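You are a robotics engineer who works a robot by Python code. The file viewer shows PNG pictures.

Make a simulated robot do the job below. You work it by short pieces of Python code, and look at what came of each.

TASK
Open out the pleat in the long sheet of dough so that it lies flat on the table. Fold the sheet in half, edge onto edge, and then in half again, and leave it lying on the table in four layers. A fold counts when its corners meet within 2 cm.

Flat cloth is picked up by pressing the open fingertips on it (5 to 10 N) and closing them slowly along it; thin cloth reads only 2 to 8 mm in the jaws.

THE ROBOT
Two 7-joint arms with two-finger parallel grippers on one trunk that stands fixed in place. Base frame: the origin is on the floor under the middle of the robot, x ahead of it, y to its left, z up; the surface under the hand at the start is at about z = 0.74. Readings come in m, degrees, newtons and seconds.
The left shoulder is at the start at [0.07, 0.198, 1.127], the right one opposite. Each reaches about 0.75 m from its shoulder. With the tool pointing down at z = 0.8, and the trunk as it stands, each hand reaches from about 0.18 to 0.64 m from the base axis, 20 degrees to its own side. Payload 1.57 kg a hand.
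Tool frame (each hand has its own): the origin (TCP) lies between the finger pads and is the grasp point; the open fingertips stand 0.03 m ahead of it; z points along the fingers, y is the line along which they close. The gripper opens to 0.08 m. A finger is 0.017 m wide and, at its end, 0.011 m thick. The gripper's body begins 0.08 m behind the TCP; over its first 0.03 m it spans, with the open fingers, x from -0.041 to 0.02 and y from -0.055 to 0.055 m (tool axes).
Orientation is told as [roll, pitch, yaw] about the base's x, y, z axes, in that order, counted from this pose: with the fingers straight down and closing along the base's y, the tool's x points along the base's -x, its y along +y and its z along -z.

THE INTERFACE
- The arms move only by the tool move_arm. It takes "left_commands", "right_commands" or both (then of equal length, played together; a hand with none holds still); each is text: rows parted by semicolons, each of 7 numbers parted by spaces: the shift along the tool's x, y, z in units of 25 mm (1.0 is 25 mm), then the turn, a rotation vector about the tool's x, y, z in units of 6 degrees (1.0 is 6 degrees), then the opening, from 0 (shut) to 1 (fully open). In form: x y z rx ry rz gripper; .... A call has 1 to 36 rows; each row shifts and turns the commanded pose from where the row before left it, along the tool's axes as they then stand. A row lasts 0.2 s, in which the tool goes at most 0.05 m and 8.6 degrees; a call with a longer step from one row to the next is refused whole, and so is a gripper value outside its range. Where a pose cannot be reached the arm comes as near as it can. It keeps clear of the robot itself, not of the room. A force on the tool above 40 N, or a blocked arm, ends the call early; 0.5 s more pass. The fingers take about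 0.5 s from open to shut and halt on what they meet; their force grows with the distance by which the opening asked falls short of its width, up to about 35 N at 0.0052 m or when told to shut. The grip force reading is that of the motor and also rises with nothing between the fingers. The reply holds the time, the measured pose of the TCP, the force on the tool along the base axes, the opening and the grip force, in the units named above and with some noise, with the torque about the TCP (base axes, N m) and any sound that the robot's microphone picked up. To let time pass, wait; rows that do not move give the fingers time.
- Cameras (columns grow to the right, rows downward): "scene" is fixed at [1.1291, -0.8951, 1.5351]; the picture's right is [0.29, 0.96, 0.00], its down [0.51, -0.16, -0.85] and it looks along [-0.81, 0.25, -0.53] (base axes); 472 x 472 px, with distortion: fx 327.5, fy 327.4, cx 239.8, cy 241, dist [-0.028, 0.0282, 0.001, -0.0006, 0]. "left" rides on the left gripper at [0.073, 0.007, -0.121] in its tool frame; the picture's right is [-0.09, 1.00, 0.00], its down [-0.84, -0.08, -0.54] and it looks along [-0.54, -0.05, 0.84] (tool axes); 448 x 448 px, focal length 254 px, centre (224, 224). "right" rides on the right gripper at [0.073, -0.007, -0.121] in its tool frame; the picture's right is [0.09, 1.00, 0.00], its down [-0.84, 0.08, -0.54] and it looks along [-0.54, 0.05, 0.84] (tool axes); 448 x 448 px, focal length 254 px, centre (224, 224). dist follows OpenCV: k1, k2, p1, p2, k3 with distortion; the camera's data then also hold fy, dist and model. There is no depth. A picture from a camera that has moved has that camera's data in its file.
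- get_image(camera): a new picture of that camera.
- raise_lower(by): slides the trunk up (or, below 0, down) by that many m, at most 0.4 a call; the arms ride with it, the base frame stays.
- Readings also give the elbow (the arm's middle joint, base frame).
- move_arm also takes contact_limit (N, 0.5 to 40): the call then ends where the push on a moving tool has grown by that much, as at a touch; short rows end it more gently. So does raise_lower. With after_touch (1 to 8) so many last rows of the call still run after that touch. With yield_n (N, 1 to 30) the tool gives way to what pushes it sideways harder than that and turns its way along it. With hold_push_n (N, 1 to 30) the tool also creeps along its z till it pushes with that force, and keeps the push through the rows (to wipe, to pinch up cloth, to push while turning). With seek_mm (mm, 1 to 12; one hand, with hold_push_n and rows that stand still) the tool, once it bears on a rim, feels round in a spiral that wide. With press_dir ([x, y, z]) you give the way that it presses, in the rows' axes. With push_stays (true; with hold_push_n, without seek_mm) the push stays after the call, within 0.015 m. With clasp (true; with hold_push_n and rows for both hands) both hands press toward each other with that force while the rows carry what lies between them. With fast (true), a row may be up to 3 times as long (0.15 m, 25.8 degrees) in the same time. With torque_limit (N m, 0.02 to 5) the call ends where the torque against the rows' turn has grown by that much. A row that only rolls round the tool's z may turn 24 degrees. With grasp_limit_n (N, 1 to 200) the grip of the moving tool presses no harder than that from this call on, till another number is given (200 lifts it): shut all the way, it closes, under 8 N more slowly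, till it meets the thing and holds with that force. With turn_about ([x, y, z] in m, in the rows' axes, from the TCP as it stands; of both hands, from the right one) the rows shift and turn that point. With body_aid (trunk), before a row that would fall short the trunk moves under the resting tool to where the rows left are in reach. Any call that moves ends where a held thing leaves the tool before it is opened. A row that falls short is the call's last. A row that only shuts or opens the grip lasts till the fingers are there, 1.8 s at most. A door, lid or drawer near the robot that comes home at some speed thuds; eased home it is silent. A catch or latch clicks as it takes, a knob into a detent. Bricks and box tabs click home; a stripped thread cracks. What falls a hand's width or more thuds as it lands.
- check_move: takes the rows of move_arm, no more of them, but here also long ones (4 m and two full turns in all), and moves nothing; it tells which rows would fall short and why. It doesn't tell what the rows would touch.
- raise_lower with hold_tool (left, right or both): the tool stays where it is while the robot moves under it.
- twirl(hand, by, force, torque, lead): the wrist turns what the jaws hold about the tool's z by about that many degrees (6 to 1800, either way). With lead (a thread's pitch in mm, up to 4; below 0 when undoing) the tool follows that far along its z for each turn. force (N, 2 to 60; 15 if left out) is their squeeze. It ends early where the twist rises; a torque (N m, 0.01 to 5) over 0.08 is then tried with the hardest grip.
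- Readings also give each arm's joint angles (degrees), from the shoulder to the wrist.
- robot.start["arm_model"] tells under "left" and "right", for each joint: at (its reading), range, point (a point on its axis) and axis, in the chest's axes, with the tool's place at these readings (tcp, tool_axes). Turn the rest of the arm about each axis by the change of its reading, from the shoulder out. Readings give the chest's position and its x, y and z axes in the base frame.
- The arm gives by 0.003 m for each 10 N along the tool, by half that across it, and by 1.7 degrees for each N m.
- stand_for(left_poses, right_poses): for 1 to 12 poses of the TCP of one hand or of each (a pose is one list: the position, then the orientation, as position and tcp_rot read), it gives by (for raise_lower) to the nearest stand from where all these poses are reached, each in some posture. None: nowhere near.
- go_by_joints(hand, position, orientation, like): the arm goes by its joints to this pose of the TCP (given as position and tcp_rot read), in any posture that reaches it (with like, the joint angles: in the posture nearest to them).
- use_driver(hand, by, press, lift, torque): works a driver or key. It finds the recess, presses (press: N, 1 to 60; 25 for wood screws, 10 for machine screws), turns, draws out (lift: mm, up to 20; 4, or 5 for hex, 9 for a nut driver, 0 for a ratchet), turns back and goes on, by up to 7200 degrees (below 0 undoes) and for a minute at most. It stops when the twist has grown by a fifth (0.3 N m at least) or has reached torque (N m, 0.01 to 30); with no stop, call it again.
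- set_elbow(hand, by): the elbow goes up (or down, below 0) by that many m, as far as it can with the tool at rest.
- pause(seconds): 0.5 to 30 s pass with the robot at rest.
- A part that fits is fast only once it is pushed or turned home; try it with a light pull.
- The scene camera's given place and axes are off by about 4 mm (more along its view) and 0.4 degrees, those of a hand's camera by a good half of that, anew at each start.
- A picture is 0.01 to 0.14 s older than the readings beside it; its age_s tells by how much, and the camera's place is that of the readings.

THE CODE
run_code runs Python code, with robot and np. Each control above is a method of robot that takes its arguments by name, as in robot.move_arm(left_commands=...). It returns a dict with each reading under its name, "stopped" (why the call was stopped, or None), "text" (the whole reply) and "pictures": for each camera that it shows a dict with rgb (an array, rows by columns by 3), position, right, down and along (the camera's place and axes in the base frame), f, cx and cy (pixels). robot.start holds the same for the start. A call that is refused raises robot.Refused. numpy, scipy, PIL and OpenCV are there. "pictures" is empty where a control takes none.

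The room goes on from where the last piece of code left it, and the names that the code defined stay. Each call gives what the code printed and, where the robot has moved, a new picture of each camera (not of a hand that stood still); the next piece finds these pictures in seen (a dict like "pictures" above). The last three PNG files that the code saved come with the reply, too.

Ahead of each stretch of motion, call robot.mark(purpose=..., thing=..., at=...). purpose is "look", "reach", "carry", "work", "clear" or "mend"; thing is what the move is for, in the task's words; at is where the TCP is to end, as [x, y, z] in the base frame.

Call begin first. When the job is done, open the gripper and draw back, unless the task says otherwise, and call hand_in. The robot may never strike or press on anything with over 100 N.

Request:
begin()

```text
The code runs in /workdir/runs/start0.
time_s: 0.0
left_position: [0.3832, -0.0779, 1.1428]
left_tcp_rot: [0.2, 0.1, 0.0]
left_ft_force: [0.4, -0.2, -0.3]
left_moment: [-0.02, 0.01, 0.0]
left_width: 0.08
left_gripper_force: 0.0
left_joint angles: [113.0, 2.2, -69.0, 83.2, 112.1, -112.8, 89.8]
left_elbow: [0.2976, 0.1836, 1.2358]
right_position: [0.2699, -0.3355, 1.1051]
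right_tcp_rot: [0.2, 0.1, 0.0]
right_ft_force: [1.4, 0.1, 0.6]
right_moment: [-0.02, 0.02, -0.02]
right_width: 0.08
right_gripper_force: 0.0
right_joint angles: [47.8, 113.7, -20.0, 113.0, -62.2, 109.9, -165.8]
right_elbow: [0.017, -0.4293, 1.2105]
trunk travel left (down, up): [-0.7, 0.24]
chest position: [0.0016, -0.0017, 1.1263]
chest axes: [[1.0, 0.0, -0.0018], [0.0, 1.0, 0.0015], [0.0018, -0.0015, 1.0]]
at 0 s; pictures: scene, right, left
```

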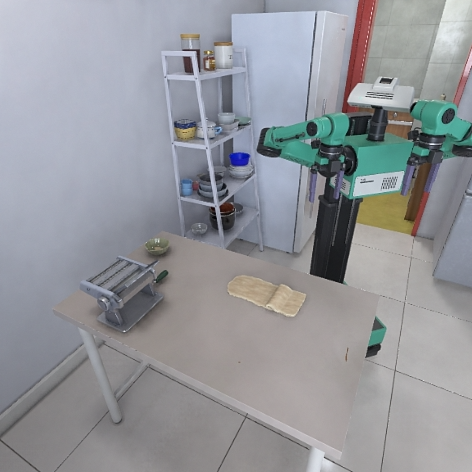

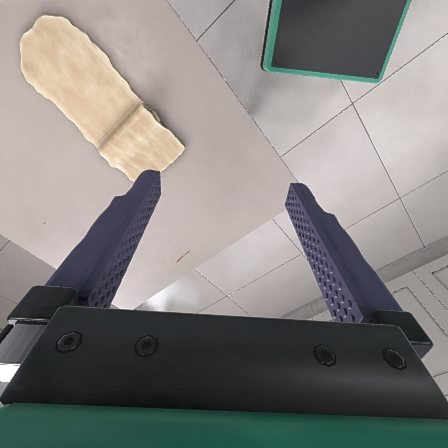

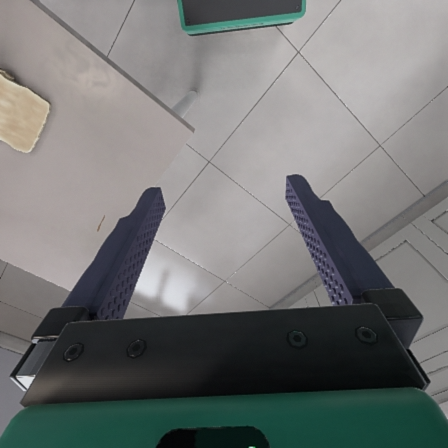

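```python
from PIL import Image
import cv2
print(robot.start.keys())
P=robot.start['pictures']
for k,v in P.items():
    print(k,{a:(b if a!='rgb' else b.shape) for a,b in v.items()})
def crop(p,x0,y0,x1,y1,s,name):
    im=Image.fromarray(p['rgb'][y0:y1,x0:x1]).resize(((x1-x0)*s,(y1-y0)*s),Image.BICUBIC); im.save(name)
crop(P['scene'],210,255,330,335,8,'a.png')
crop(P['right'],0,0,220,220,4,'b.png')
crop(P['left'],0,40,120,180,6,'c.png')
print(robot.start['arm_model'])
```

```text
dict_keys(['stopped', 'text', 'time_s', 'left_position', 'left_tcp_rot', 'left_ft_force', 'left_moment', 'left_width', 'left_gripper_force', 'left_joint angles', 'left_elbow', 'right_position', 'right_tcp_rot', 'right_ft_force', 'right_moment', 'right_width', 'right_gripper_force', 'right_joint angles', 'right_elbow', 'trunk travel left (down, up)', 'chest position', 'chest axes', 'pictures', 'arm_model'])
scene {'position': array([ 1.1291, -0.8951,  1.5351]), 'right': array([0.2949, 0.9555, 0.    ]), 'down': array([ 0.5063, -0.1562, -0.8481]), 'along': array([-0.8104,  0.2501, -0.5298]), 'f': 327.5, 'cx': 239.8, 'cy': 241.0, 'fy': 327.4, 'dist': array([-0.028 ,  0.0282,  0.001 , -0.0006,  0.    ]), 'model': 'radial', 'age_s': 0.079, 'rgb': (472, 472, 3)}
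right {'position': array([ 0.1962, -0.3422,  1.2258]), 'right': array([-9.290e-02,  9.956e-01,  6.000e-04]), 'down': array([0.8369, 0.0777, 0.5418]), 'along': array([ 0.5394,  0.0509, -0.8405]), 'f': 254.2, 'cx': 224.0, 'cy': 224.0, 'age_s': 0.046, 'rgb': (448, 448, 3)}
left {'position': array([ 0.3102, -0.0718,  1.2647]), 'right': array([9.160e-02, 9.958e-01, 4.000e-04]), 'down': array([ 0.8379, -0.0774,  0.5404]), 'along': array([ 0.5382, -0.0492, -0.8414]), 'f': 254.2, 'cx': 224.0, 'cy': 224.0, 'age_s': 0.019, 'rgb': (448, 448, 3)}
{'left': {'at': [113.03, 2.21, -68.97, 83.17, 112.08, -112.85, 89.8], 'range': [[-66.0, 170.0], [-23.0, 147.0], [-147.0, 147.0], [2.0, 144.0], [-164.0, 164.0], [-115.0, 115.0], [-172.0, 172.0]], 'point': [[0.068, 0.1353, 0.0002], [0.068, 0.2001, 0.0001], [0.1369, 0.203, 0.0295], [0.2946, 0.184, 0.1078], [0.3205, 0.1041, 0.153], [0.3784, -0.0743, 0.2288], [0.3785, -0.0743, 0.1738]], 'axis': [[0.0, -1.0, 0.0015], [-0.3928, 0.0014, 0.9196], [-0.9189, -0.0392, -0.3925], [0.3794, -0.3599, -0.8524], [-0.0023, 0.9209, -0.3898], [-1.0, -0.0035, -0.0025], [-0.0026, 0.0017, 1.0]], 'slides': [False, False, False, False, False, False, False], 'tcp': [0.3789, -0.0746, 0.0188], 'tool_axes': [[-1.0, -0.0001, -0.0025], [-0.0001, 1.0, -0.0017], [0.0026, -0.0017, -1.0]]}, 'right': {'at': [47.8, 113.71, -20.03, 113.03, -62.23, 109.91, -165.76], 'range': [[-66.0, 170.0], [-23.0, 147.0], [-147.0, 147.0], [2.0, 144.0], [-164.0, 164.0], [-115.0, 115.0], [-172.0, 172.0]], 'point': [[0.068, -0.1318, 0.0006], [0.068, -0.1966, 0.0007], [0.0456, -0.2652, 0.021], [0.0174, -0.4291, 0.082], [0.1022, -0.4328, 0.1254], [0.2647, -0.3322, 0.1917], [0.2648, -0.3323, 0.1367]], 'axis': [[0.0, -1.0, 0.0015], [-0.6704, -0.0011, -0.742], [-0.2984, -0.9152, 0.271], [-0.4087, 0.3791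, 0.8302], [0.9105, 0.2319, 0.3423], [-0.246, 0.9693, -0.0024], [0.0024, -0.0018, -1.0]], 'slides': [False, False, False, False, False, False, False], 'tcp': [0.2652, -0.3326, -0.0183], 'tool_axes': [[-1.0, 0.0, -0.0024], [0.0, 1.0, -0.0018], [0.0024, -0.0018, -1.0]]}}
at 0 s; pictures: a.png, b.png, c.png
```

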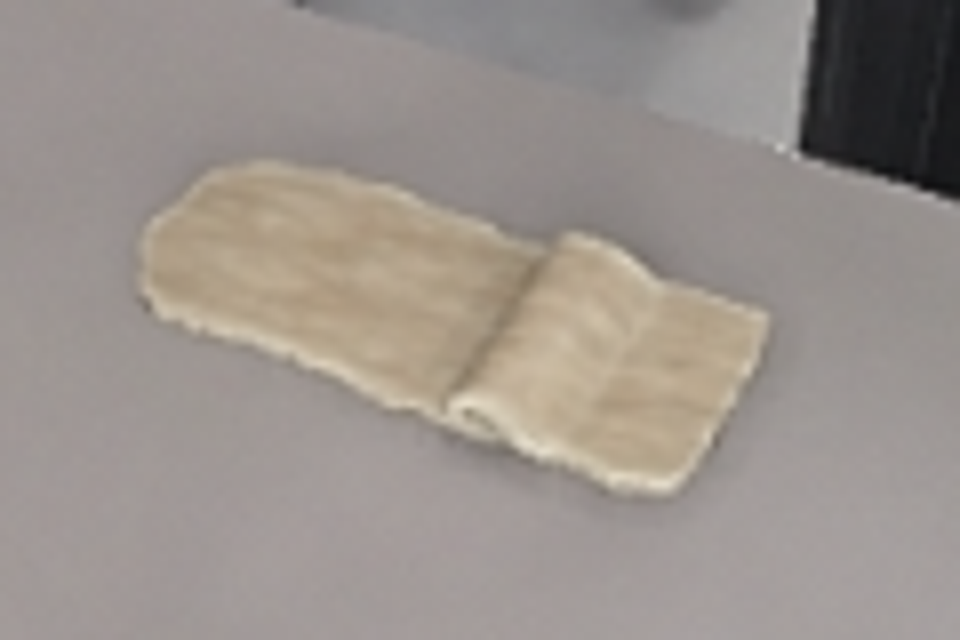

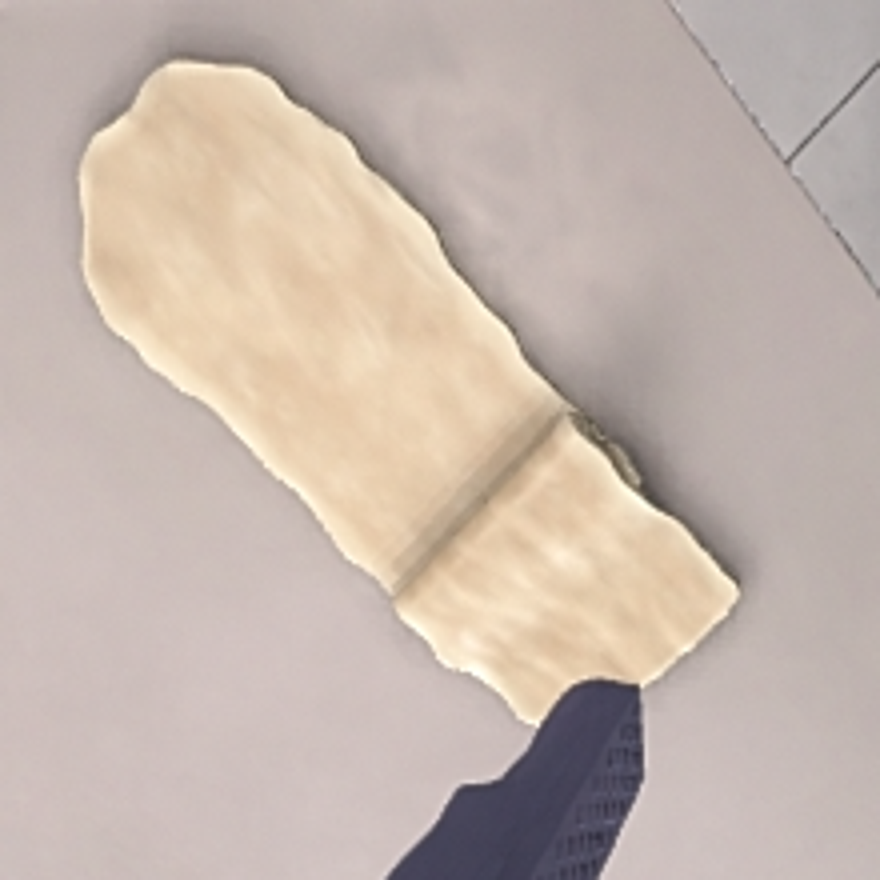

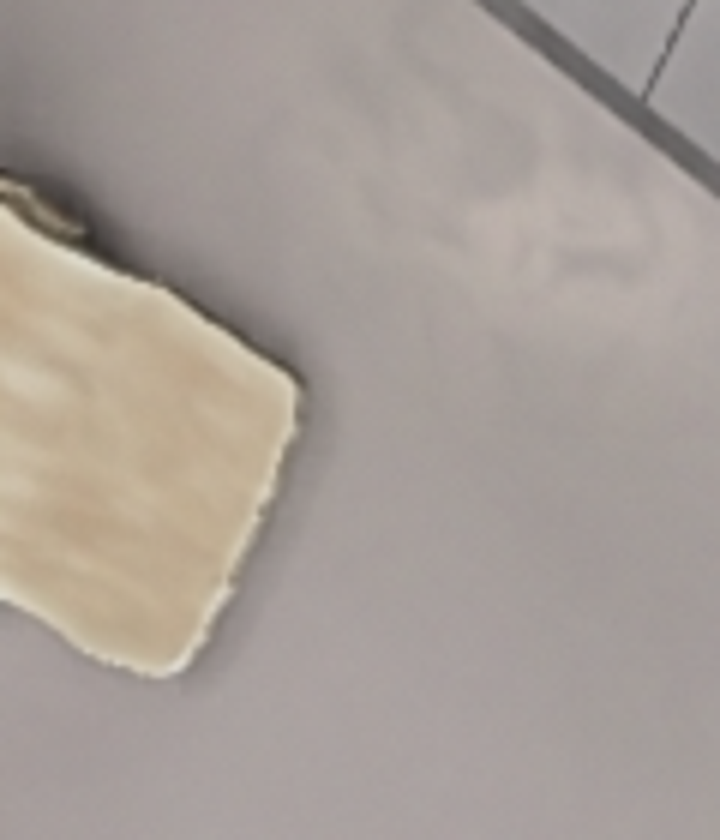

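```python
from scipy.spatial.transform import Rotation as Rot
from PIL import ImageDraw
def proj(p,X):
    X=np.asarray(X,float); d=X-p['position']
    x=d@p['right']; y=d@p['down']; z=d@p['along']
    x=x/z; y=y/z
    if 'dist' in p:
        k1,k2,p1,p2,k3=p['dist']; r2=x*x+y*y; f=1+k1*r2+k2*r2*r2+k3*r2**3
        x,y=x*f+2*p1*x*y+p2*(r2+2*x*x), y*f+p1*(r2+2*y*y)+2*p2*x*y
    return np.stack([p['f']*x+p['cx'],p.get('fy',p['f'])*y+p['cy']],-1),z
def ray(p,u,v):
    if 'dist' in p:
        K=np.array([[p['f'],0,p['cx']],[0,p['fy'],p['cy']],[0,0,1]])
        x,y=cv2.undistortPoints(np.array([[[u,v]]],float),K,np.array(p['dist']))[0,0]
    else: x,y=(u-p['cx'])/p['f'],(v-p['cy'])/p['f']
    d=x*p['right']+y*p['down']+p['along']; return d/np.linalg.norm(d)
def onz(p,u,v,z):
    d=ray(p,u,v); return p['position']+d*(z-p['position'][2])/d[2]
def tri(obs):
    A=np.zeros((3,3));b=np.zeros(3)
    for p,u,v in obs:
        d=ray(p,u,v);M=np.eye(3)-np.outer(d,d);A+=M;b+=M@p['position']
    X=np.linalg.solve(A,b)
    return X,[np.round(proj(p,X)[0]-[u,v],1) for p,u,v in obs]
def ortho(p,z=0.74,xr=(0.0,0.8),yr=(-0.9,0.1),res=0.001,grid=0.05):
    # up = +x, left = +y
    xs=np.arange(xr[1],xr[0],-res); ys=np.arange(yr[1],yr[0],-res)
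    Xg,Yg=np.meshgrid(xs,ys,indexing='ij')
    uv,zz=proj(p,np.stack([Xg,Yg,np.full_like(Xg,z)],-1)); uv[zz<0.01]=-10
    im=cv2.remap(p['rgb'],uv[...,0].astype('f4'),uv[...,1].astype('f4'),cv2.INTER_CUBIC)
    im=Image.fromarray(im);d=ImageDraw.Draw(im,'RGBA')
    if grid:
        for x in np.arange(np.ceil(xr[0]/grid)*grid,xr[1],grid):
            r=(xr[1]-x)/res; d.line([(0,r),(im.size[0],r)],fill=(0,0,255,60)); d.text((2,r),f'{x:.2f}',fill=(255,0,0,255))
        for y in np.arange(np.ceil(yr[0]/grid)*grid,yr[1],grid):
            c=(yr[1]-y)/res; d.line([(c,0),(c,im.size[1])],fill=(0,0,255,60)); d.text((c,2),f'{y:.2f}',fill=(255,0,0,255))
    return im
ortho(P['scene'],xr=(-0.2,1.0),yr=(-1.2,0.1),res=0.0013,grid=0.1).save('a.png')
ortho(P['right'],xr=(0.0,0.7),yr=(-0.8,0.0),res=0.0008).save('b.png')
ortho(P['left'],xr=(0.0,0.7),yr=(-0.8,0.0),res=0.0008).save('c.png')
print(tri([(P['scene'],210+768/8-.5,255+316/8-.5),(P['right'],740/4-.5,592/4-.5),(P['left'],302/6-.5,40+386/6-.5)]))
```

```text
(array([ 0.34286229, -0.40234326,  0.74695898]), [array([0.6, 0.7]), array([0.3, 1.4]), array([-2.6, -2.7])])
at 0 s; pictures: a.png, b.png, c.png
```

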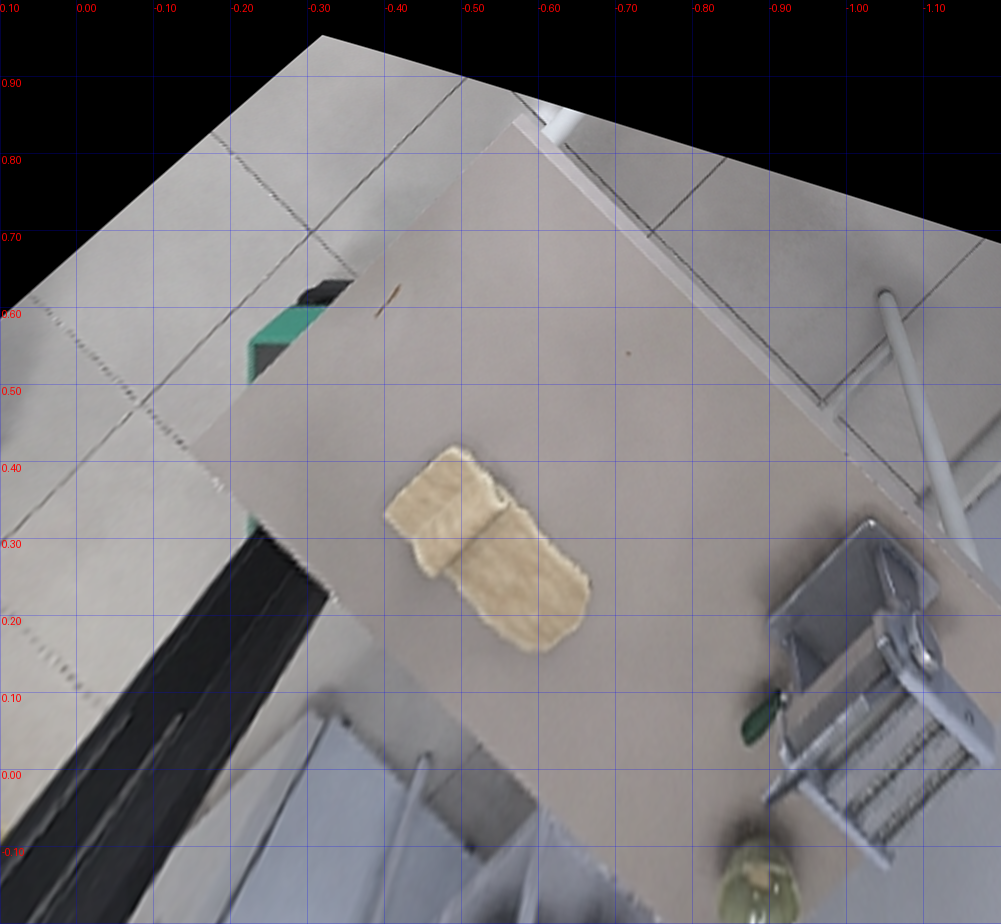

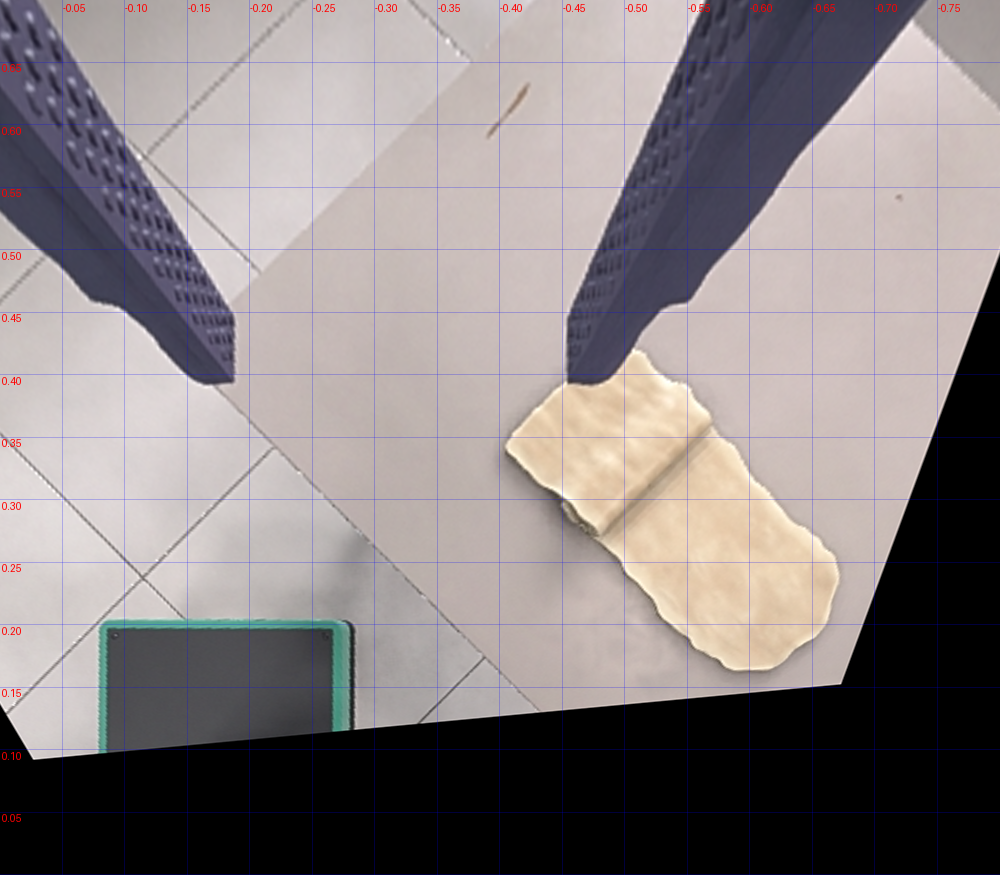

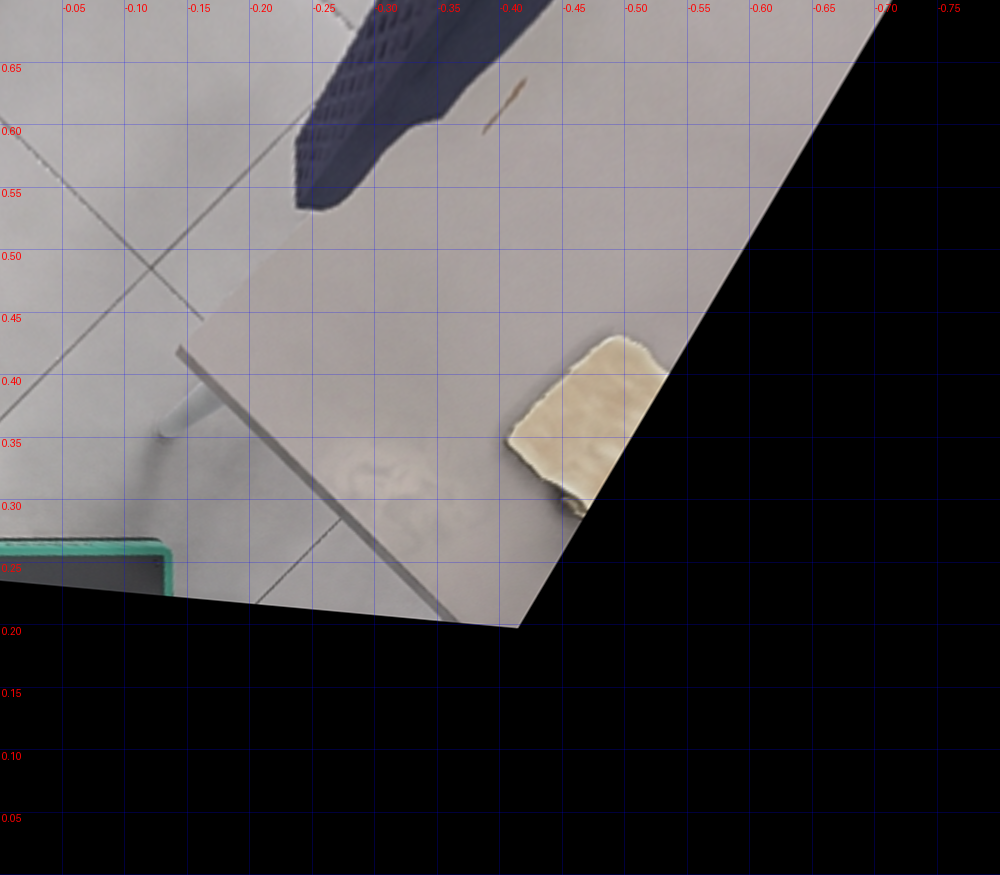

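```python
ANG=np.radians(44.0)
O=np.array([0.19,-0.635,0.0])
es=np.array([np.cos(ANG),np.sin(ANG),0]); et=np.array([-np.sin(ANG),np.cos(ANG),0]); ez=np.array([0,0,1.])
def W(s,t,z): return O+s*es+t*et+z*ez
def S(X):
    d=np.asarray(X)-O; return np.array([d@es,d@et,d[2]])
def ortho2(p,z=0.745,sr=(-0.06,0.42),tr=(-0.12,0.12),res=0.0004,grid=0.02):
    ss=np.arange(sr[0],sr[1],res); ts=np.arange(tr[1],tr[0],-res)
    Tg,Sg=np.meshgrid(ts,ss,indexing='ij')
    X=O+Sg[...,None]*es+Tg[...,None]*et+z*ez
    uv,zz=proj(p,X); uv[zz<0.01]=-10
    im=cv2.remap(p['rgb'],uv[...,0].astype('f4'),uv[...,1].astype('f4'),cv2.INTER_CUBIC)
    im=Image.fromarray(im);d=ImageDraw.Draw(im,'RGBA')
    if grid:
        for s in np.arange(np.ceil(sr[0]/grid-1e-6)*grid,sr[1],grid):
            c=(s-sr[0])/res; d.line([(c,0),(c,im.size[1])],fill=(0,0,255,40)); d.text((c+2,2),f'{s*100:.0f}',fill=(255,0,0,255))
        for t in np.arange(np.ceil(tr[0]/grid-1e-6)*grid,tr[1],grid):
            r=(tr[1]-t)/res; d.line([(0,r),(im.size[0],r)],fill=(0,0,255,40)); d.text((2,r),f'{t*100:.0f}',fill=(255,0,0,255))
    return im
def stack(ims,name):
    w=max(i.size[0] for i in ims);h=sum(i.size[1] for i in ims)
    o=Image.new('RGB',(w,h));y=0
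    for i in ims:o.paste(i,(0,y));y+=i.size[1]
    o.save(name)
def avgimg(cam,n=8):
    ps=[robot.get_image(camera=cam) for _ in range(n)]
    ps=[(q['pictures'][cam] if 'pictures' in q else q) for q in ps]
    p=dict(ps[-1]); p['rgb']=np.clip(np.mean([q['rgb'].astype(float) for q in ps],0)+.5,0,255).astype('u1')
    for k in ('position','right','down','along'): p[k]=np.mean([q[k] for q in ps],0)
    return p
A0={c:avgimg(c,6) for c in ('scene','right','left')}
stack([ortho2(A0['right']),ortho2(A0['scene'])],'a.png')
ortho2(A0['left']).save('b.png')
crop(A0['scene'],255,275,315,325,16,'c.png')
```

```text
at 0 s; pictures: a.png, b.png, c.png
```

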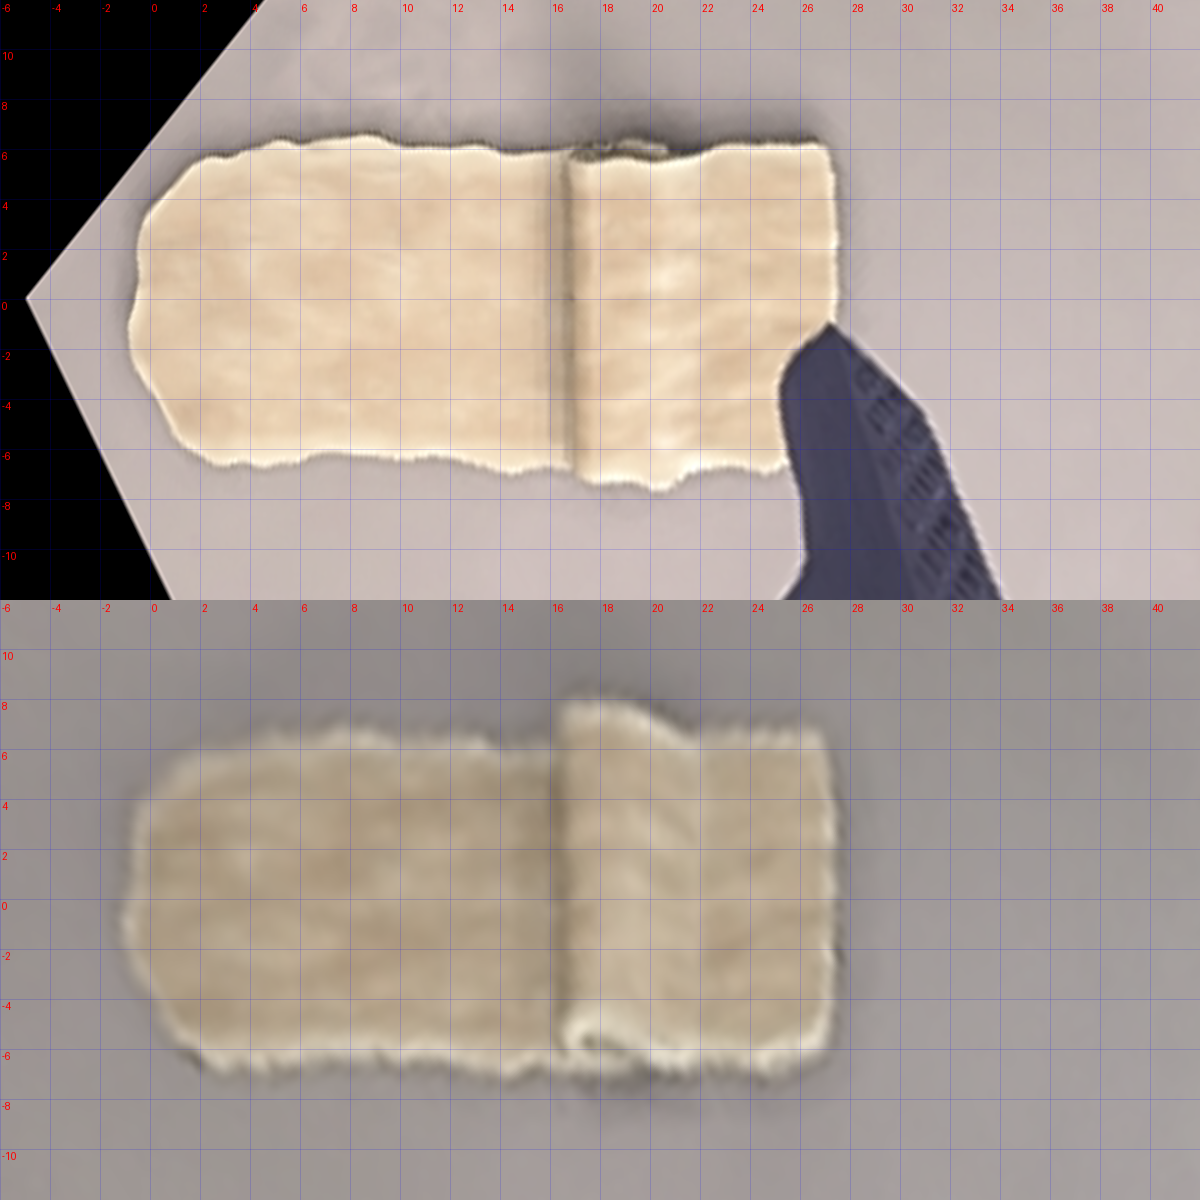

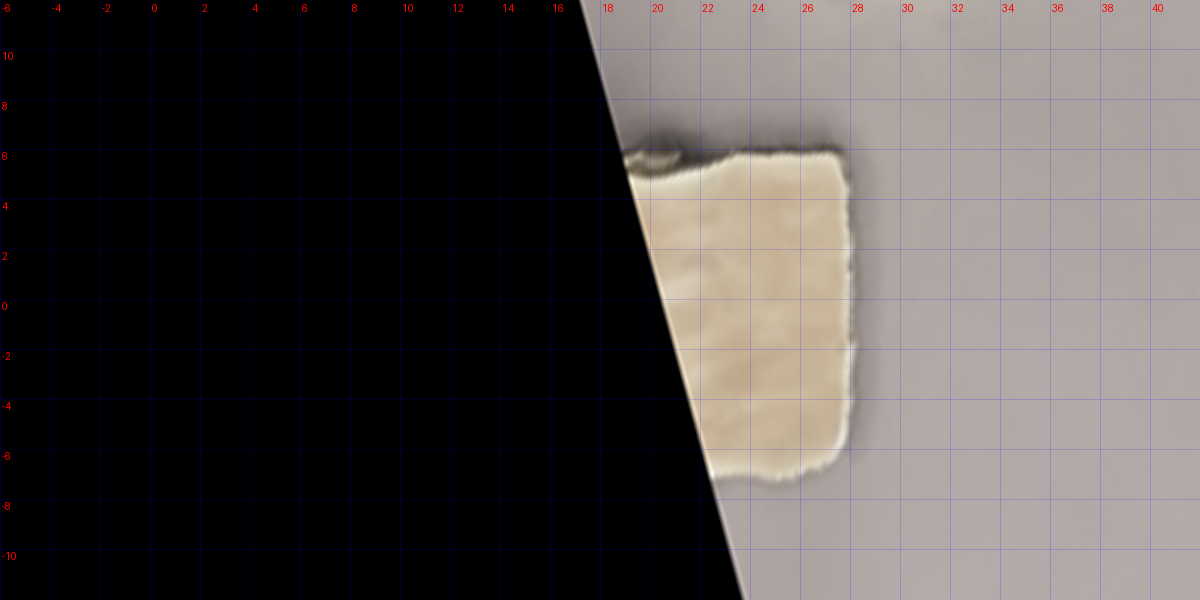

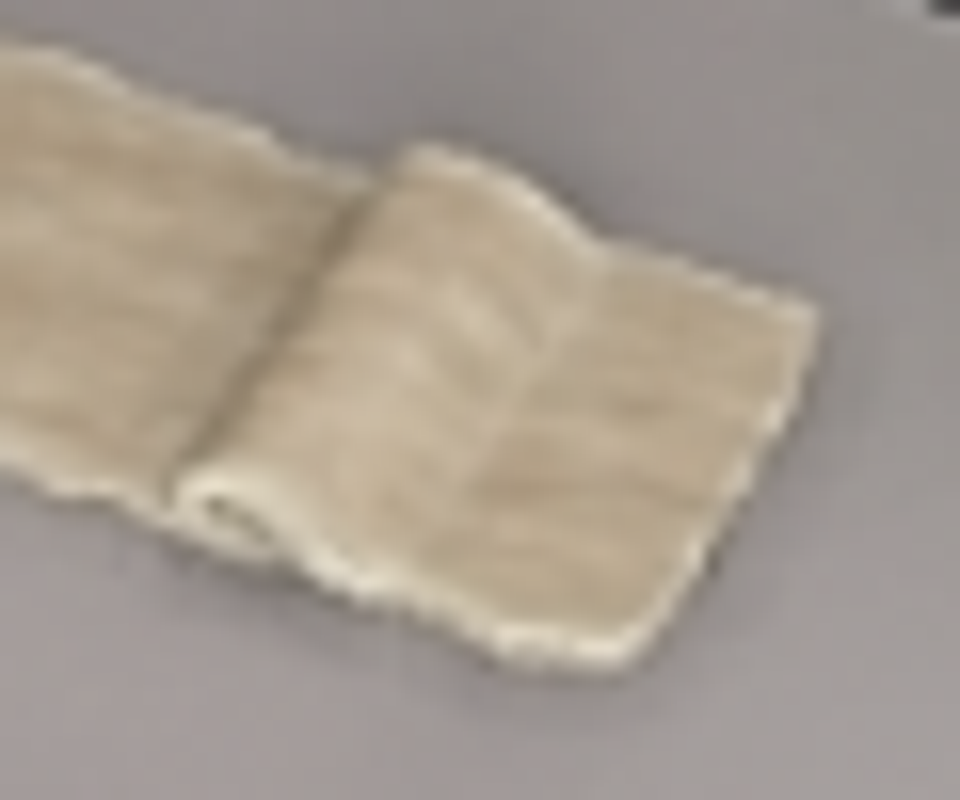

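```python
from scipy.spatial.transform import Slerp
R0=np.diag([-1.,1,-1])
def rpy2R(r): return Rot.from_euler('xyz',r,degrees=True).as_matrix()@R0
def R2rpy(R): return Rot.from_matrix(R@R0.T).as_euler('xyz',degrees=True)
def RT(phi=0,yaw=0):
    # fingers close along the sheet; phi>0: hand body leans toward +s
    R=np.stack([et,es,-ez],1)
    R=Rot.from_rotvec(et*np.radians(phi)).as_matrix()@R
    return Rot.from_rotvec(ez*np.radians(yaw)).as_matrix()@R
print(RT(30)[:,2]@es, R2rpy(RT(0)))
last=robot.start
def cur(r=None):
    r=r or last
    return np.array(r['right_position']),rpy2R(r['right_tcp_rot'])
def rows(p,R,poses):
    out=[]
    for q,Q,g in poses:
        d=R.T@(q-p)/0.025; w=np.degrees(Rot.from_matrix(R.T@Q).as_rotvec())/6
        out.append(' '.join(f'{v:.4f}' for v in [*d,*w,min(1,max(0,g/0.08))])); p,R=q,Q
    return '; '.join(out)
def ease(n): 
    u=np.arange(1,n+1)/n; return 0.5*u+0.5*(3*u*u-2*u**3)
def line(p,R,g,q,Q,h,n,e=True):
    u=ease(n) if e else np.arange(1,n+1)/n
    sl=Slerp([0,1],Rot.from_matrix([R,Q]))
    return [(p+(q-p)*k,sl(min(k,1)).as_matrix(),g+(h-g)*k) for k in u]
def show(r):
    p,R=cur(r); tip=p+0.03*R[:,2]
    print('t',r['time_s'],'stopped',r['stopped'],'| TCP st',np.round(S(p),4),'tip',np.round(S(tip),4),'rot',r['right_tcp_rot'],'F',r['right_ft_force'],'M',r['right_moment'],'w',r['right_width'],'gf',r['right_gripper_force'],'\n   q',r['right_joint angles'],'chest',r.get('chest position'))
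def mv(poses,start=None,**kw):
    global last
    p,R=start or cur()
    last=robot.move_arm(right_commands=rows(p,R,poses),**kw); show(last); return last
def chk(poses,start=None):
    p,R=start or cur()
    r=robot.check_move(right_commands=rows(p,R,poses)); print(r['text']); return r
def tipP(s,t,z,phi=0,yaw=0):
    R=RT(phi,yaw); return W(s,t,z)-0.03*R[:,2],R
keys=[(0.25,0,0.79,0),(0.25,0,0.742,0),(0.30,0,0.78,10),(0.36,0,0.745,0),(0.36,0,0.82,0),(0.03,0,0.80,0),(0.03,0,0.742,0),(0.19,0,0.90,15),(0.34,0,0.755,45),(0.38,0,0.80,45),(0.2,0,0.80,0),(0.2,0,0.745,0)]
chk([(*tipP(*k),0.04) for k in keys])
print(robot.stand_for(right_poses=[[*tipP(*k)[0],*R2rpy(tipP(*k)[1])] for k in keys])['text'])
```

```text
-0.5 [  0.   0. -46.]
right hand would fall short: row 6, 7 (row 6: joint 7 at its end (1 is at the shoulder); short by 0.042 m and 0.0 degrees; another posture of the arm reaches the last pose; with body_aid the robot looks for a place from which the rows are in reach)
by: -0.1
at 0 s; pictures: scene
```

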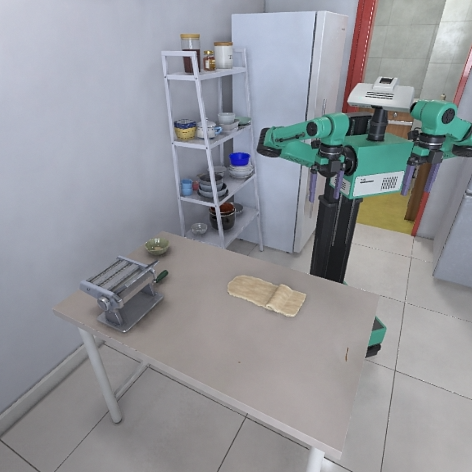

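```python
from scipy.optimize import least_squares
M=robot.start['arm_model']['right']
CH=np.array(robot.start['chest position']); CA=np.array(robot.start['chest axes']).T
lo,hi=np.array(M['range']).T
def fk(q,dz=0):
    R=np.eye(3);t=np.zeros(3);pts=[]
    for i in range(7):
        a=np.array(M['axis'][i]);a/=np.linalg.norm(a);c=np.array(M['point'][i])
        pts.append(R@c+t)
        Ri=Rot.from_rotvec(a*np.radians(q[i]-M['at'][i])).as_matrix()
        t=t+R@(c-Ri@c);R=R@Ri
    b=CH+[0,0,dz]
    return CA@(R@np.array(M['tcp'])+t)+b, CA@R@np.array(M['tool_axes']).T,[CA@x+b for x in pts]
def ik(p,R,q0,dz=0,wreg=1e-5):
    def f(q):
        a,B,_=fk(q,dz)
        return np.r_[a-p,0.2*Rot.from_matrix(B@R.T).as_rotvec(),wreg*(q-q0)]
    s=least_squares(f,np.clip(q0,lo+3.1,hi-3.1),bounds=(lo+3,hi-3))
    return s.x,np.linalg.norm(s.fun[:6])
print(fk(M['at'])[0])
for flip in (0,180):
  for dz in (0,-0.08,-0.14):
    print('flip',flip,'dz',dz)
    q=np.array(M['at'])
    if flip:q[6]=40
    for k in keys+[(0.08,0,0.742,0),(0.4,0,0.76,45)]:
        p,R=tipP(*k); R=R@Rot.from_rotvec([0,0,np.radians(flip)]).as_matrix()
        q,e=ik(p,R,q,dz); print('  ',k,np.round(q),round(e,4))
```

```text
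[ 0.26676706 -0.33427255  1.10702374]
flip 0 dz 0
   (0.25, 0, 0.79, 0) [  25.   90.  -43.   81.  -88.   72. -143.] 0.0
   (0.25, 0, 0.742, 0) [  23.   84.  -45.   76.  -90.   67. -144.] 0.0
   (0.3, 0, 0.78, 10) [  42.   70.  -47.   75. -110.   91. -134.] 0.0
   (0.36, 0, 0.745, 0) [  40.   63.  -46.   69. -108.   81. -135.] 0.0
   (0.36, 0, 0.82, 0) [  46.   68.  -43.   76. -106.   91. -133.] 0.0
   (0.03, 0, 0.8, 0) [  90.  114. -106.   75.  -90.   73. -169.] 0.0221
   (0.03, 0, 0.742, 0) [ 100.  111. -123.   70.  -90.   65. -169.] 0.0239
   (0.19, 0, 0.9, 15) [ 112.   93. -108.   85. -104.  103. -144.] 0.0
   (0.34, 0, 0.755, 45) [  73.   22. -106.   16. -106.   99. -138.] 0.0
   (0.38, 0, 0.8, 45) [  74.   14.  -52.    8. -161.  107. -144.] 0.0017
   (0.2, 0, 0.8, 0) [  64.   98.  -84.   82.  -84.   71. -150.] 0.0
   (0.2, 0, 0.745, 0) [  60.   92.  -89.   77.  -81.   61. -151.] 0.0
   (0.08, 0, 0.742, 0) [ 109.  109. -130.   71.  -90.   68. -169.] 0.005
   (0.4, 0, 0.76, 45) [  75.   11. -144.    5.  -68.   96. -140.] 0.0203
flip 0 dz -0.08
   (0.25, 0, 0.79, 0) [  30.   95.  -38.   85.  -85.   83. -143.] 0.0
   (0.25, 0, 0.742, 0) [  27.   93.  -41.   83.  -86.   76. -143.] 0.0
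   (0.3, 0, 0.78, 10) [  49.   73.  -43.   79. -109.  102. -134.] 0.0
   (0.36, 0, 0.745, 0) [  46.   68.  -42.   76. -106.   92. -133.] 0.0
   (0.36, 0, 0.82, 0) [  55.   68.  -40.   77. -106.  103. -132.] 0.0
   (0.03, 0, 0.8, 0) [  84.  117.  -89.   78.  -90.   86. -169.] 0.0222
   (0.03, 0, 0.742, 0) [  88.  115. -101.   76.  -90.   77. -169.] 0.0218
   (0.19, 0, 0.9, 15) [   2.  122.  -18.   83.  -69.   89. -149.] 0.0
   (0.34, 0, 0.755, 45) [ -63.  144.   22.   67.  -69.   85. -124.] 0.0454
   (0.38, 0, 0.8, 45) [ -63.  144.   32.   64.  -74.   94. -124.] 0.0513
   (0.2, 0, 0.8, 0) [ -56.   78.   62.   85.  -97.   95. -150.] 0.0
   (0.2, 0, 0.745, 0) [ -59.   78.   54.   84.  -95.   84. -150.] 0.0
   (0.08, 0, 0.742, 0) [ -63.   65.   66.   77. -102.   88. -169.] 0.0031
   (0.4, 0, 0.76, 45) [ -63.  144.   29.   68.  -71.   85. -121.] 0.0743
flip 0 dz -0.14
   (0.25, 0, 0.79, 0) [  34.   95.  -30.   84.  -86.   94. -143.] 0.0
   (0.25, 0, 0.742, 0) [  31.   96.  -36.   85.  -84.   85. -143.] 0.0
   (0.3, 0, 0.78, 10) [  58.   73.  -42.   79. -110.  112. -135.] 0.0
   (0.36, 0, 0.745, 0) [  53.   69.  -41.   78. -106.  101. -132.] 0.0
   (0.36, 0, 0.82, 0) [  67.   67.  -43.   75. -106.  112. -133.] 0.0
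   (0.03, 0, 0.8, 0) [  80.  117.  -76.   77.  -90.   95. -169.] 0.0241
   (0.03, 0, 0.742, 0) [  84.  117.  -88.   78.  -90.   86. -169.] 0.0223
   (0.19, 0, 0.9, 15) [   2.  131.  -17.   78.  -61.   93. -154.] 0.0
   (0.34, 0, 0.755, 45) [ -63.  144.   29.   61.  -74.   98. -127.] 0.0255
   (0.38, 0, 0.8, 45) [ -63.  144.   41.   58.  -80.  106. -128.] 0.0374
   (0.2, 0, 0.8, 0) [ -51.   80.   68.   84.  -98.  106. -150.] 0.0
   (0.2, 0, 0.745, 0) [ -54.   77.   62.   85.  -98.   96. -150.] 0.0
   (0.08, 0, 0.742, 0) [ -63.   65.   77.   79. -104.   99. -169.] 0.0032
   (0.4, 0, 0.76, 45) [ -63.  144.   37.   62.  -76.   97. -124.] 0.0574
flip 180 dz 0
   (0.25, 0, 0.79, 0) [ 25.  90. -43.  81. -88.  72.  37.] 0.0
   (0.25, 0, 0.742, 0) [ 23.  84. -45.  76. -90.  67.  36.] 0.0
   (0.3, 0, 0.78, 10) [  42.   70.  -47.   75. -110.   91.   46.] 0.0
   (0.36, 0, 0.745, 0) [  40.   63.  -46.   69. -108.   81.   45.] 0.0
   (0.36, 0, 0.82, 0) [  46.   68.  -43.   76. -106.   91.   47.] 0.0
   (0.03, 0, 0.8, 0) [ 59. 111. -95.  69. -66.  64.  -2.] 0.0
   (0.03, 0, 0.742, 0) [  59.  104. -106.   64.  -58.   54.   -6.] 0.0
   (0.19, 0, 0.9, 15) [  81.   93.  -78.   85. -102.  102.   37.] 0.0
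   (0.34, 0, 0.755, 45) [  70.   23.  -88.   17. -124.  101.   42.] 0.0
   (0.38, 0, 0.8, 45) [  74.   14.  -52.    8. -161.  107.   36.] 0.0017
   (0.2, 0, 0.8, 0) [ 64.  98. -84.  82. -84.  71.  30.] 0.0
   (0.2, 0, 0.745, 0) [ 60.  92. -89.  77. -81.  61.  29.] 0.0
   (0.08, 0, 0.742, 0) [  60.  102. -101.   70.  -67.   55.    6.] 0.0
   (0.4, 0, 0.76, 45) [  70.   13.  -51.    8. -161.  101.   39.] 0.0192
flip 180 dz -0.08
   (0.25, 0, 0.79, 0) [ 30.  95. -38.  85. -85.  83.  37.] 0.0
   (0.25, 0, 0.742, 0) [ 27.  93. -42.  83. -86.  76.  37.] 0.0
   (0.3, 0, 0.78, 10) [  49.   73.  -43.   79. -109.  102.   46.] 0.0
   (0.36, 0, 0.745, 0) [  46.   68.  -42.   76. -106.   92.   47.] 0.0
   (0.36, 0, 0.82, 0) [  55.   68.  -40.   77. -106.  103.   48.] 0.0
   (0.03, 0, 0.8, 0) [ 71. 116. -85.  71. -78.  82.   1.] 0.0
   (0.03, 0, 0.742, 0) [ 72. 113. -96.  70. -75.  71.  -0.] 0.0
   (0.19, 0, 0.9, 15) [ -1. 129. -23.  84. -60.  83.  28.] 0.0
   (0.34, 0, 0.755, 45) [-63. 144.  22.  67. -69.  85.  56.] 0.0454
   (0.38, 0, 0.8, 45) [-63. 144.  32.  64. -74.  94.  56.] 0.0513
   (0.2, 0, 0.8, 0) [-56.  78.  62.  85. -97.  95.  30.] 0.0
   (0.2, 0, 0.745, 0) [-59.  78.  54.  84. -95.  84.  30.] 0.0
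   (0.08, 0, 0.742, 0) [ -60.   64.   65.   76. -103.   89.    9.] 0.0
   (0.4, 0, 0.76, 45) [-63. 144.  29.  68. -71.  85.  59.] 0.0743
flip 180 dz -0.14
   (0.25, 0, 0.79, 0) [ 34.  95. -30.  84. -86.  94.  37.] 0.0
   (0.25, 0, 0.742, 0) [ 31.  96. -37.  85. -85.  85.  37.] 0.0
   (0.3, 0, 0.78, 10) [  58.   73.  -42.   79. -110.  112.   45.] 0.0
   (0.36, 0, 0.745, 0) [  53.   69.  -41.   78. -106.  101.   48.] 0.0
   (0.36, 0, 0.82, 0) [  67.   67.  -43.   75. -106.  112.   47.] 0.0
   (0.03, 0, 0.8, 0) [ 80. 115. -76.  70. -88.  96.   1.] 0.0
   (0.03, 0, 0.742, 0) [ 81. 116. -88.  71. -85.  86.   1.] 0.0
   (0.19, 0, 0.9, 15) [  1. 132. -19.  78. -59.  92.  25.] 0.0
   (0.34, 0, 0.755, 45) [-63. 144.  29.  61. -74.  98.  53.] 0.0255
   (0.38, 0, 0.8, 45) [-63. 144.  41.  58. -80. 106.  52.] 0.0374
   (0.2, 0, 0.8, 0) [-51.  80.  68.  84. -98. 106.  30.] 0.0
   (0.2, 0, 0.745, 0) [-54.  77.  62.  85. -98.  96.  30.] 0.0
   (0.08, 0, 0.742, 0) [ -58.   65.   74.   78. -106.  101.    9.] 0.0
   (0.4, 0, 0.76, 45) [-63. 144.  37.  62. -76.  97.  56.] 0.0574
at 0 s; pictures: none, as the robot has not moved
```

```python
FL=Rot.from_rotvec([0,0,np.pi]).as_matrix()
def tipP(s,t,z,phi=0,yaw=0):
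    R=RT(phi,yaw)@FL; return W(s,t,z)-0.03*R[:,2],R
p0,Rc=cur()
def yawpose(y): return rpy2R([0,0,y])
pre=[(p0+(tipP(0.25,0,0.80)[0]-p0)*k,yawpose(-226*k),0.04) for k in (0.33,0.66,1)]
keys=[(0.25,0,0.742,0),(0.30,0,0.78,10),(0.36,0,0.745,0),(0.36,0,0.82,0),(0.2,0,0.82,0),(0.03,0,0.80,0),(0.03,0,0.742,0),(0.10,0,0.82,5),(0.19,0,0.89,15),(0.27,0,0.82,30),(0.34,0,0.755,40),(0.37,0,0.79,35),(0.2,0,0.80,0),(0.2,0,0.745,0),(0.28,0,0.82,20),(0.35,0,0.77,40)]
chk(pre+[(*tipP(*k),0.04) for k in keys])
for dz in (0,-0.05):
    q=np.array([25,90,-43,81,-88,72,37.])
    print(dz)
    for k in keys:
        q,e=ik(*tipP(*k),q,dz); print('  ',k,np.round(q),round(e,4))
```

```text
every row is in reach
0
   (0.25, 0, 0.742, 0) [ 23.  84. -45.  76. -90.  67.  36.] 0.0
   (0.3, 0, 0.78, 10) [  42.   70.  -47.   75. -110.   91.   46.] 0.0
   (0.36, 0, 0.745, 0) [  40.   63.  -46.   69. -108.   81.   45.] 0.0
   (0.36, 0, 0.82, 0) [  46.   68.  -43.   76. -106.   91.   47.] 0.0
   (0.2, 0, 0.82, 0) [ 43. 100. -64.  84. -80.  71.  30.] 0.0
   (0.03, 0, 0.8, 0) [ 50. 111. -91.  70. -61.  61.  -4.] 0.0
   (0.03, 0, 0.742, 0) [  49.  104. -100.   64.  -54.   52.   -7.] 0.0
   (0.1, 0, 0.82, 5) [ 48. 109. -76.  80. -77.  68.  18.] 0.0
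   (0.19, 0, 0.89, 15) [  59.   93.  -60.   85. -100.   99.   37.] 0.0
   (0.27, 0, 0.82, 30) [  64.   64.  -68.   71. -119.  108.   48.] 0.0
   (0.34, 0, 0.755, 40) [  66.   33.  -73.   33. -132.  104.   45.] 0.0
   (0.37, 0, 0.79, 35) [  70.   35.  -71.   39. -129.  108.   46.] 0.0
   (0.2, 0, 0.8, 0) [ 68.  97. -87.  82. -84.  71.  30.] 0.0
   (0.2, 0, 0.745, 0) [ 63.  92. -93.  77. -82.  61.  29.] 0.0
   (0.28, 0, 0.82, 20) [  81.   71.  -91.   74. -103.   95.   50.] 0.0
   (0.35, 0, 0.77, 40) [  75.   31.  -97.   31. -112.  101.   47.] 0.0
-0.05
   (0.25, 0, 0.742, 0) [ 25.  90. -43.  81. -87.  72.  37.] 0.0
   (0.3, 0, 0.78, 10) [  46.   73.  -44.   78. -109.   98.   46.] 0.0
   (0.36, 0, 0.745, 0) [  43.   66.  -43.   74. -107.   88.   47.] 0.0
   (0.36, 0, 0.82, 0) [  51.   69.  -41.   77. -106.   99.   48.] 0.0
   (0.2, 0, 0.82, 0) [ 51. 102. -62.  85. -81.  80.  30.] 0.0
   (0.03, 0, 0.8, 0) [ 58. 115. -86.  71. -68.  71.  -1.] 0.0
   (0.03, 0, 0.742, 0) [ 58. 110. -96.  68. -64.  62.  -3.] 0.0
   (0.1, 0, 0.82, 5) [ 56. 111. -73.  82. -81.  79.  18.] 0.0
   (0.19, 0, 0.89, 15) [  68.   92.  -58.   84. -102.  109.   35.] 0.0
   (0.27, 0, 0.82, 30) [  77.   67.  -78.   73. -114.  112.   48.] 0.0
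   (0.34, 0, 0.755, 40) [  74.   39.  -82.   43. -123.  110.   48.] 0.0
   (0.37, 0, 0.79, 35) [  78.   39.  -80.   45. -121.  112.   48.] 0.0
   (0.2, 0, 0.8, 0) [ 82. 100. -90.  85. -88.  82.  31.] 0.0
   (0.2, 0, 0.745, 0) [ 77.  97. -97.  82. -86.  71.  30.] 0.0
   (0.28, 0, 0.82, 20) [  91.   73.  -95.   77. -102.  101.   49.] 0.0
   (0.35, 0, 0.77, 40) [  83.   37. -100.   41. -109.  107.   49.] 0.0
at 0 s; pictures: scene
```

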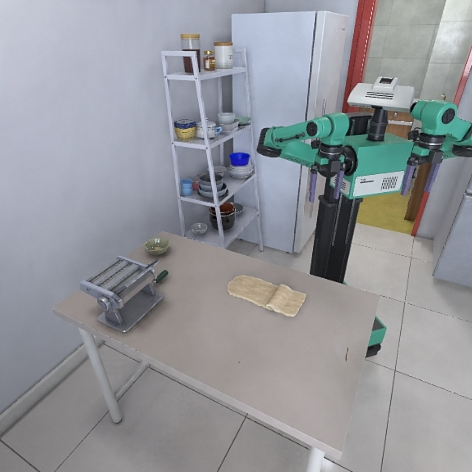

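```python
p0,Rc=cur()
pt,Rt=tipP(0.248,-0.002,0.785)
n=32
v=np.minimum(1,np.minimum(np.arange(1,n+1),np.arange(n,0,-1))/4.0); u=np.cumsum(v)/v.sum()
poses=[]
for k in u:
    kxy=1-(1-k)**1.5
    p=p0+(pt-p0)*np.array([kxy,kxy,k])
    rp=np.array([0.2,0.1,0])*(1-k)
    poses.append((p,rpy2R([rp[0],rp[1],-226*k]),0.08+(0.036-0.08)*min(1,k*1.5)))
print(np.max(np.diff(u))*226)
robot.mark(purpose='reach',thing='square end of the sheet of dough',at=[float(x) for x in tipP(0.248,-0.002,0.744)[0]])
mv(poses)
H1=avgimg('right',4)
stack([ortho2(H1)],'a.png')
Image.fromarray(H1['rgb']).resize((896,896),Image.BICUBIC).save('b.png')
```

```text
7.793103448275877
t 7.5 stopped None | TCP st [ 0.2457 -0.0017  0.8168] tip [ 0.2455 -0.0017  0.7868] rot [0.4, 0.1, 134.2] F [0.1, 0.5, -0.8] M [0.0, -0.01, 0.02] w 0.036 gf 0.2 
   q [12.0, 91.2, -31.7, 82.1, -86.5, 70.6, 36.9] chest [0.002, -0.0021, 1.1263]
at 8 s; pictures: scene, right, a.png, b.png
```

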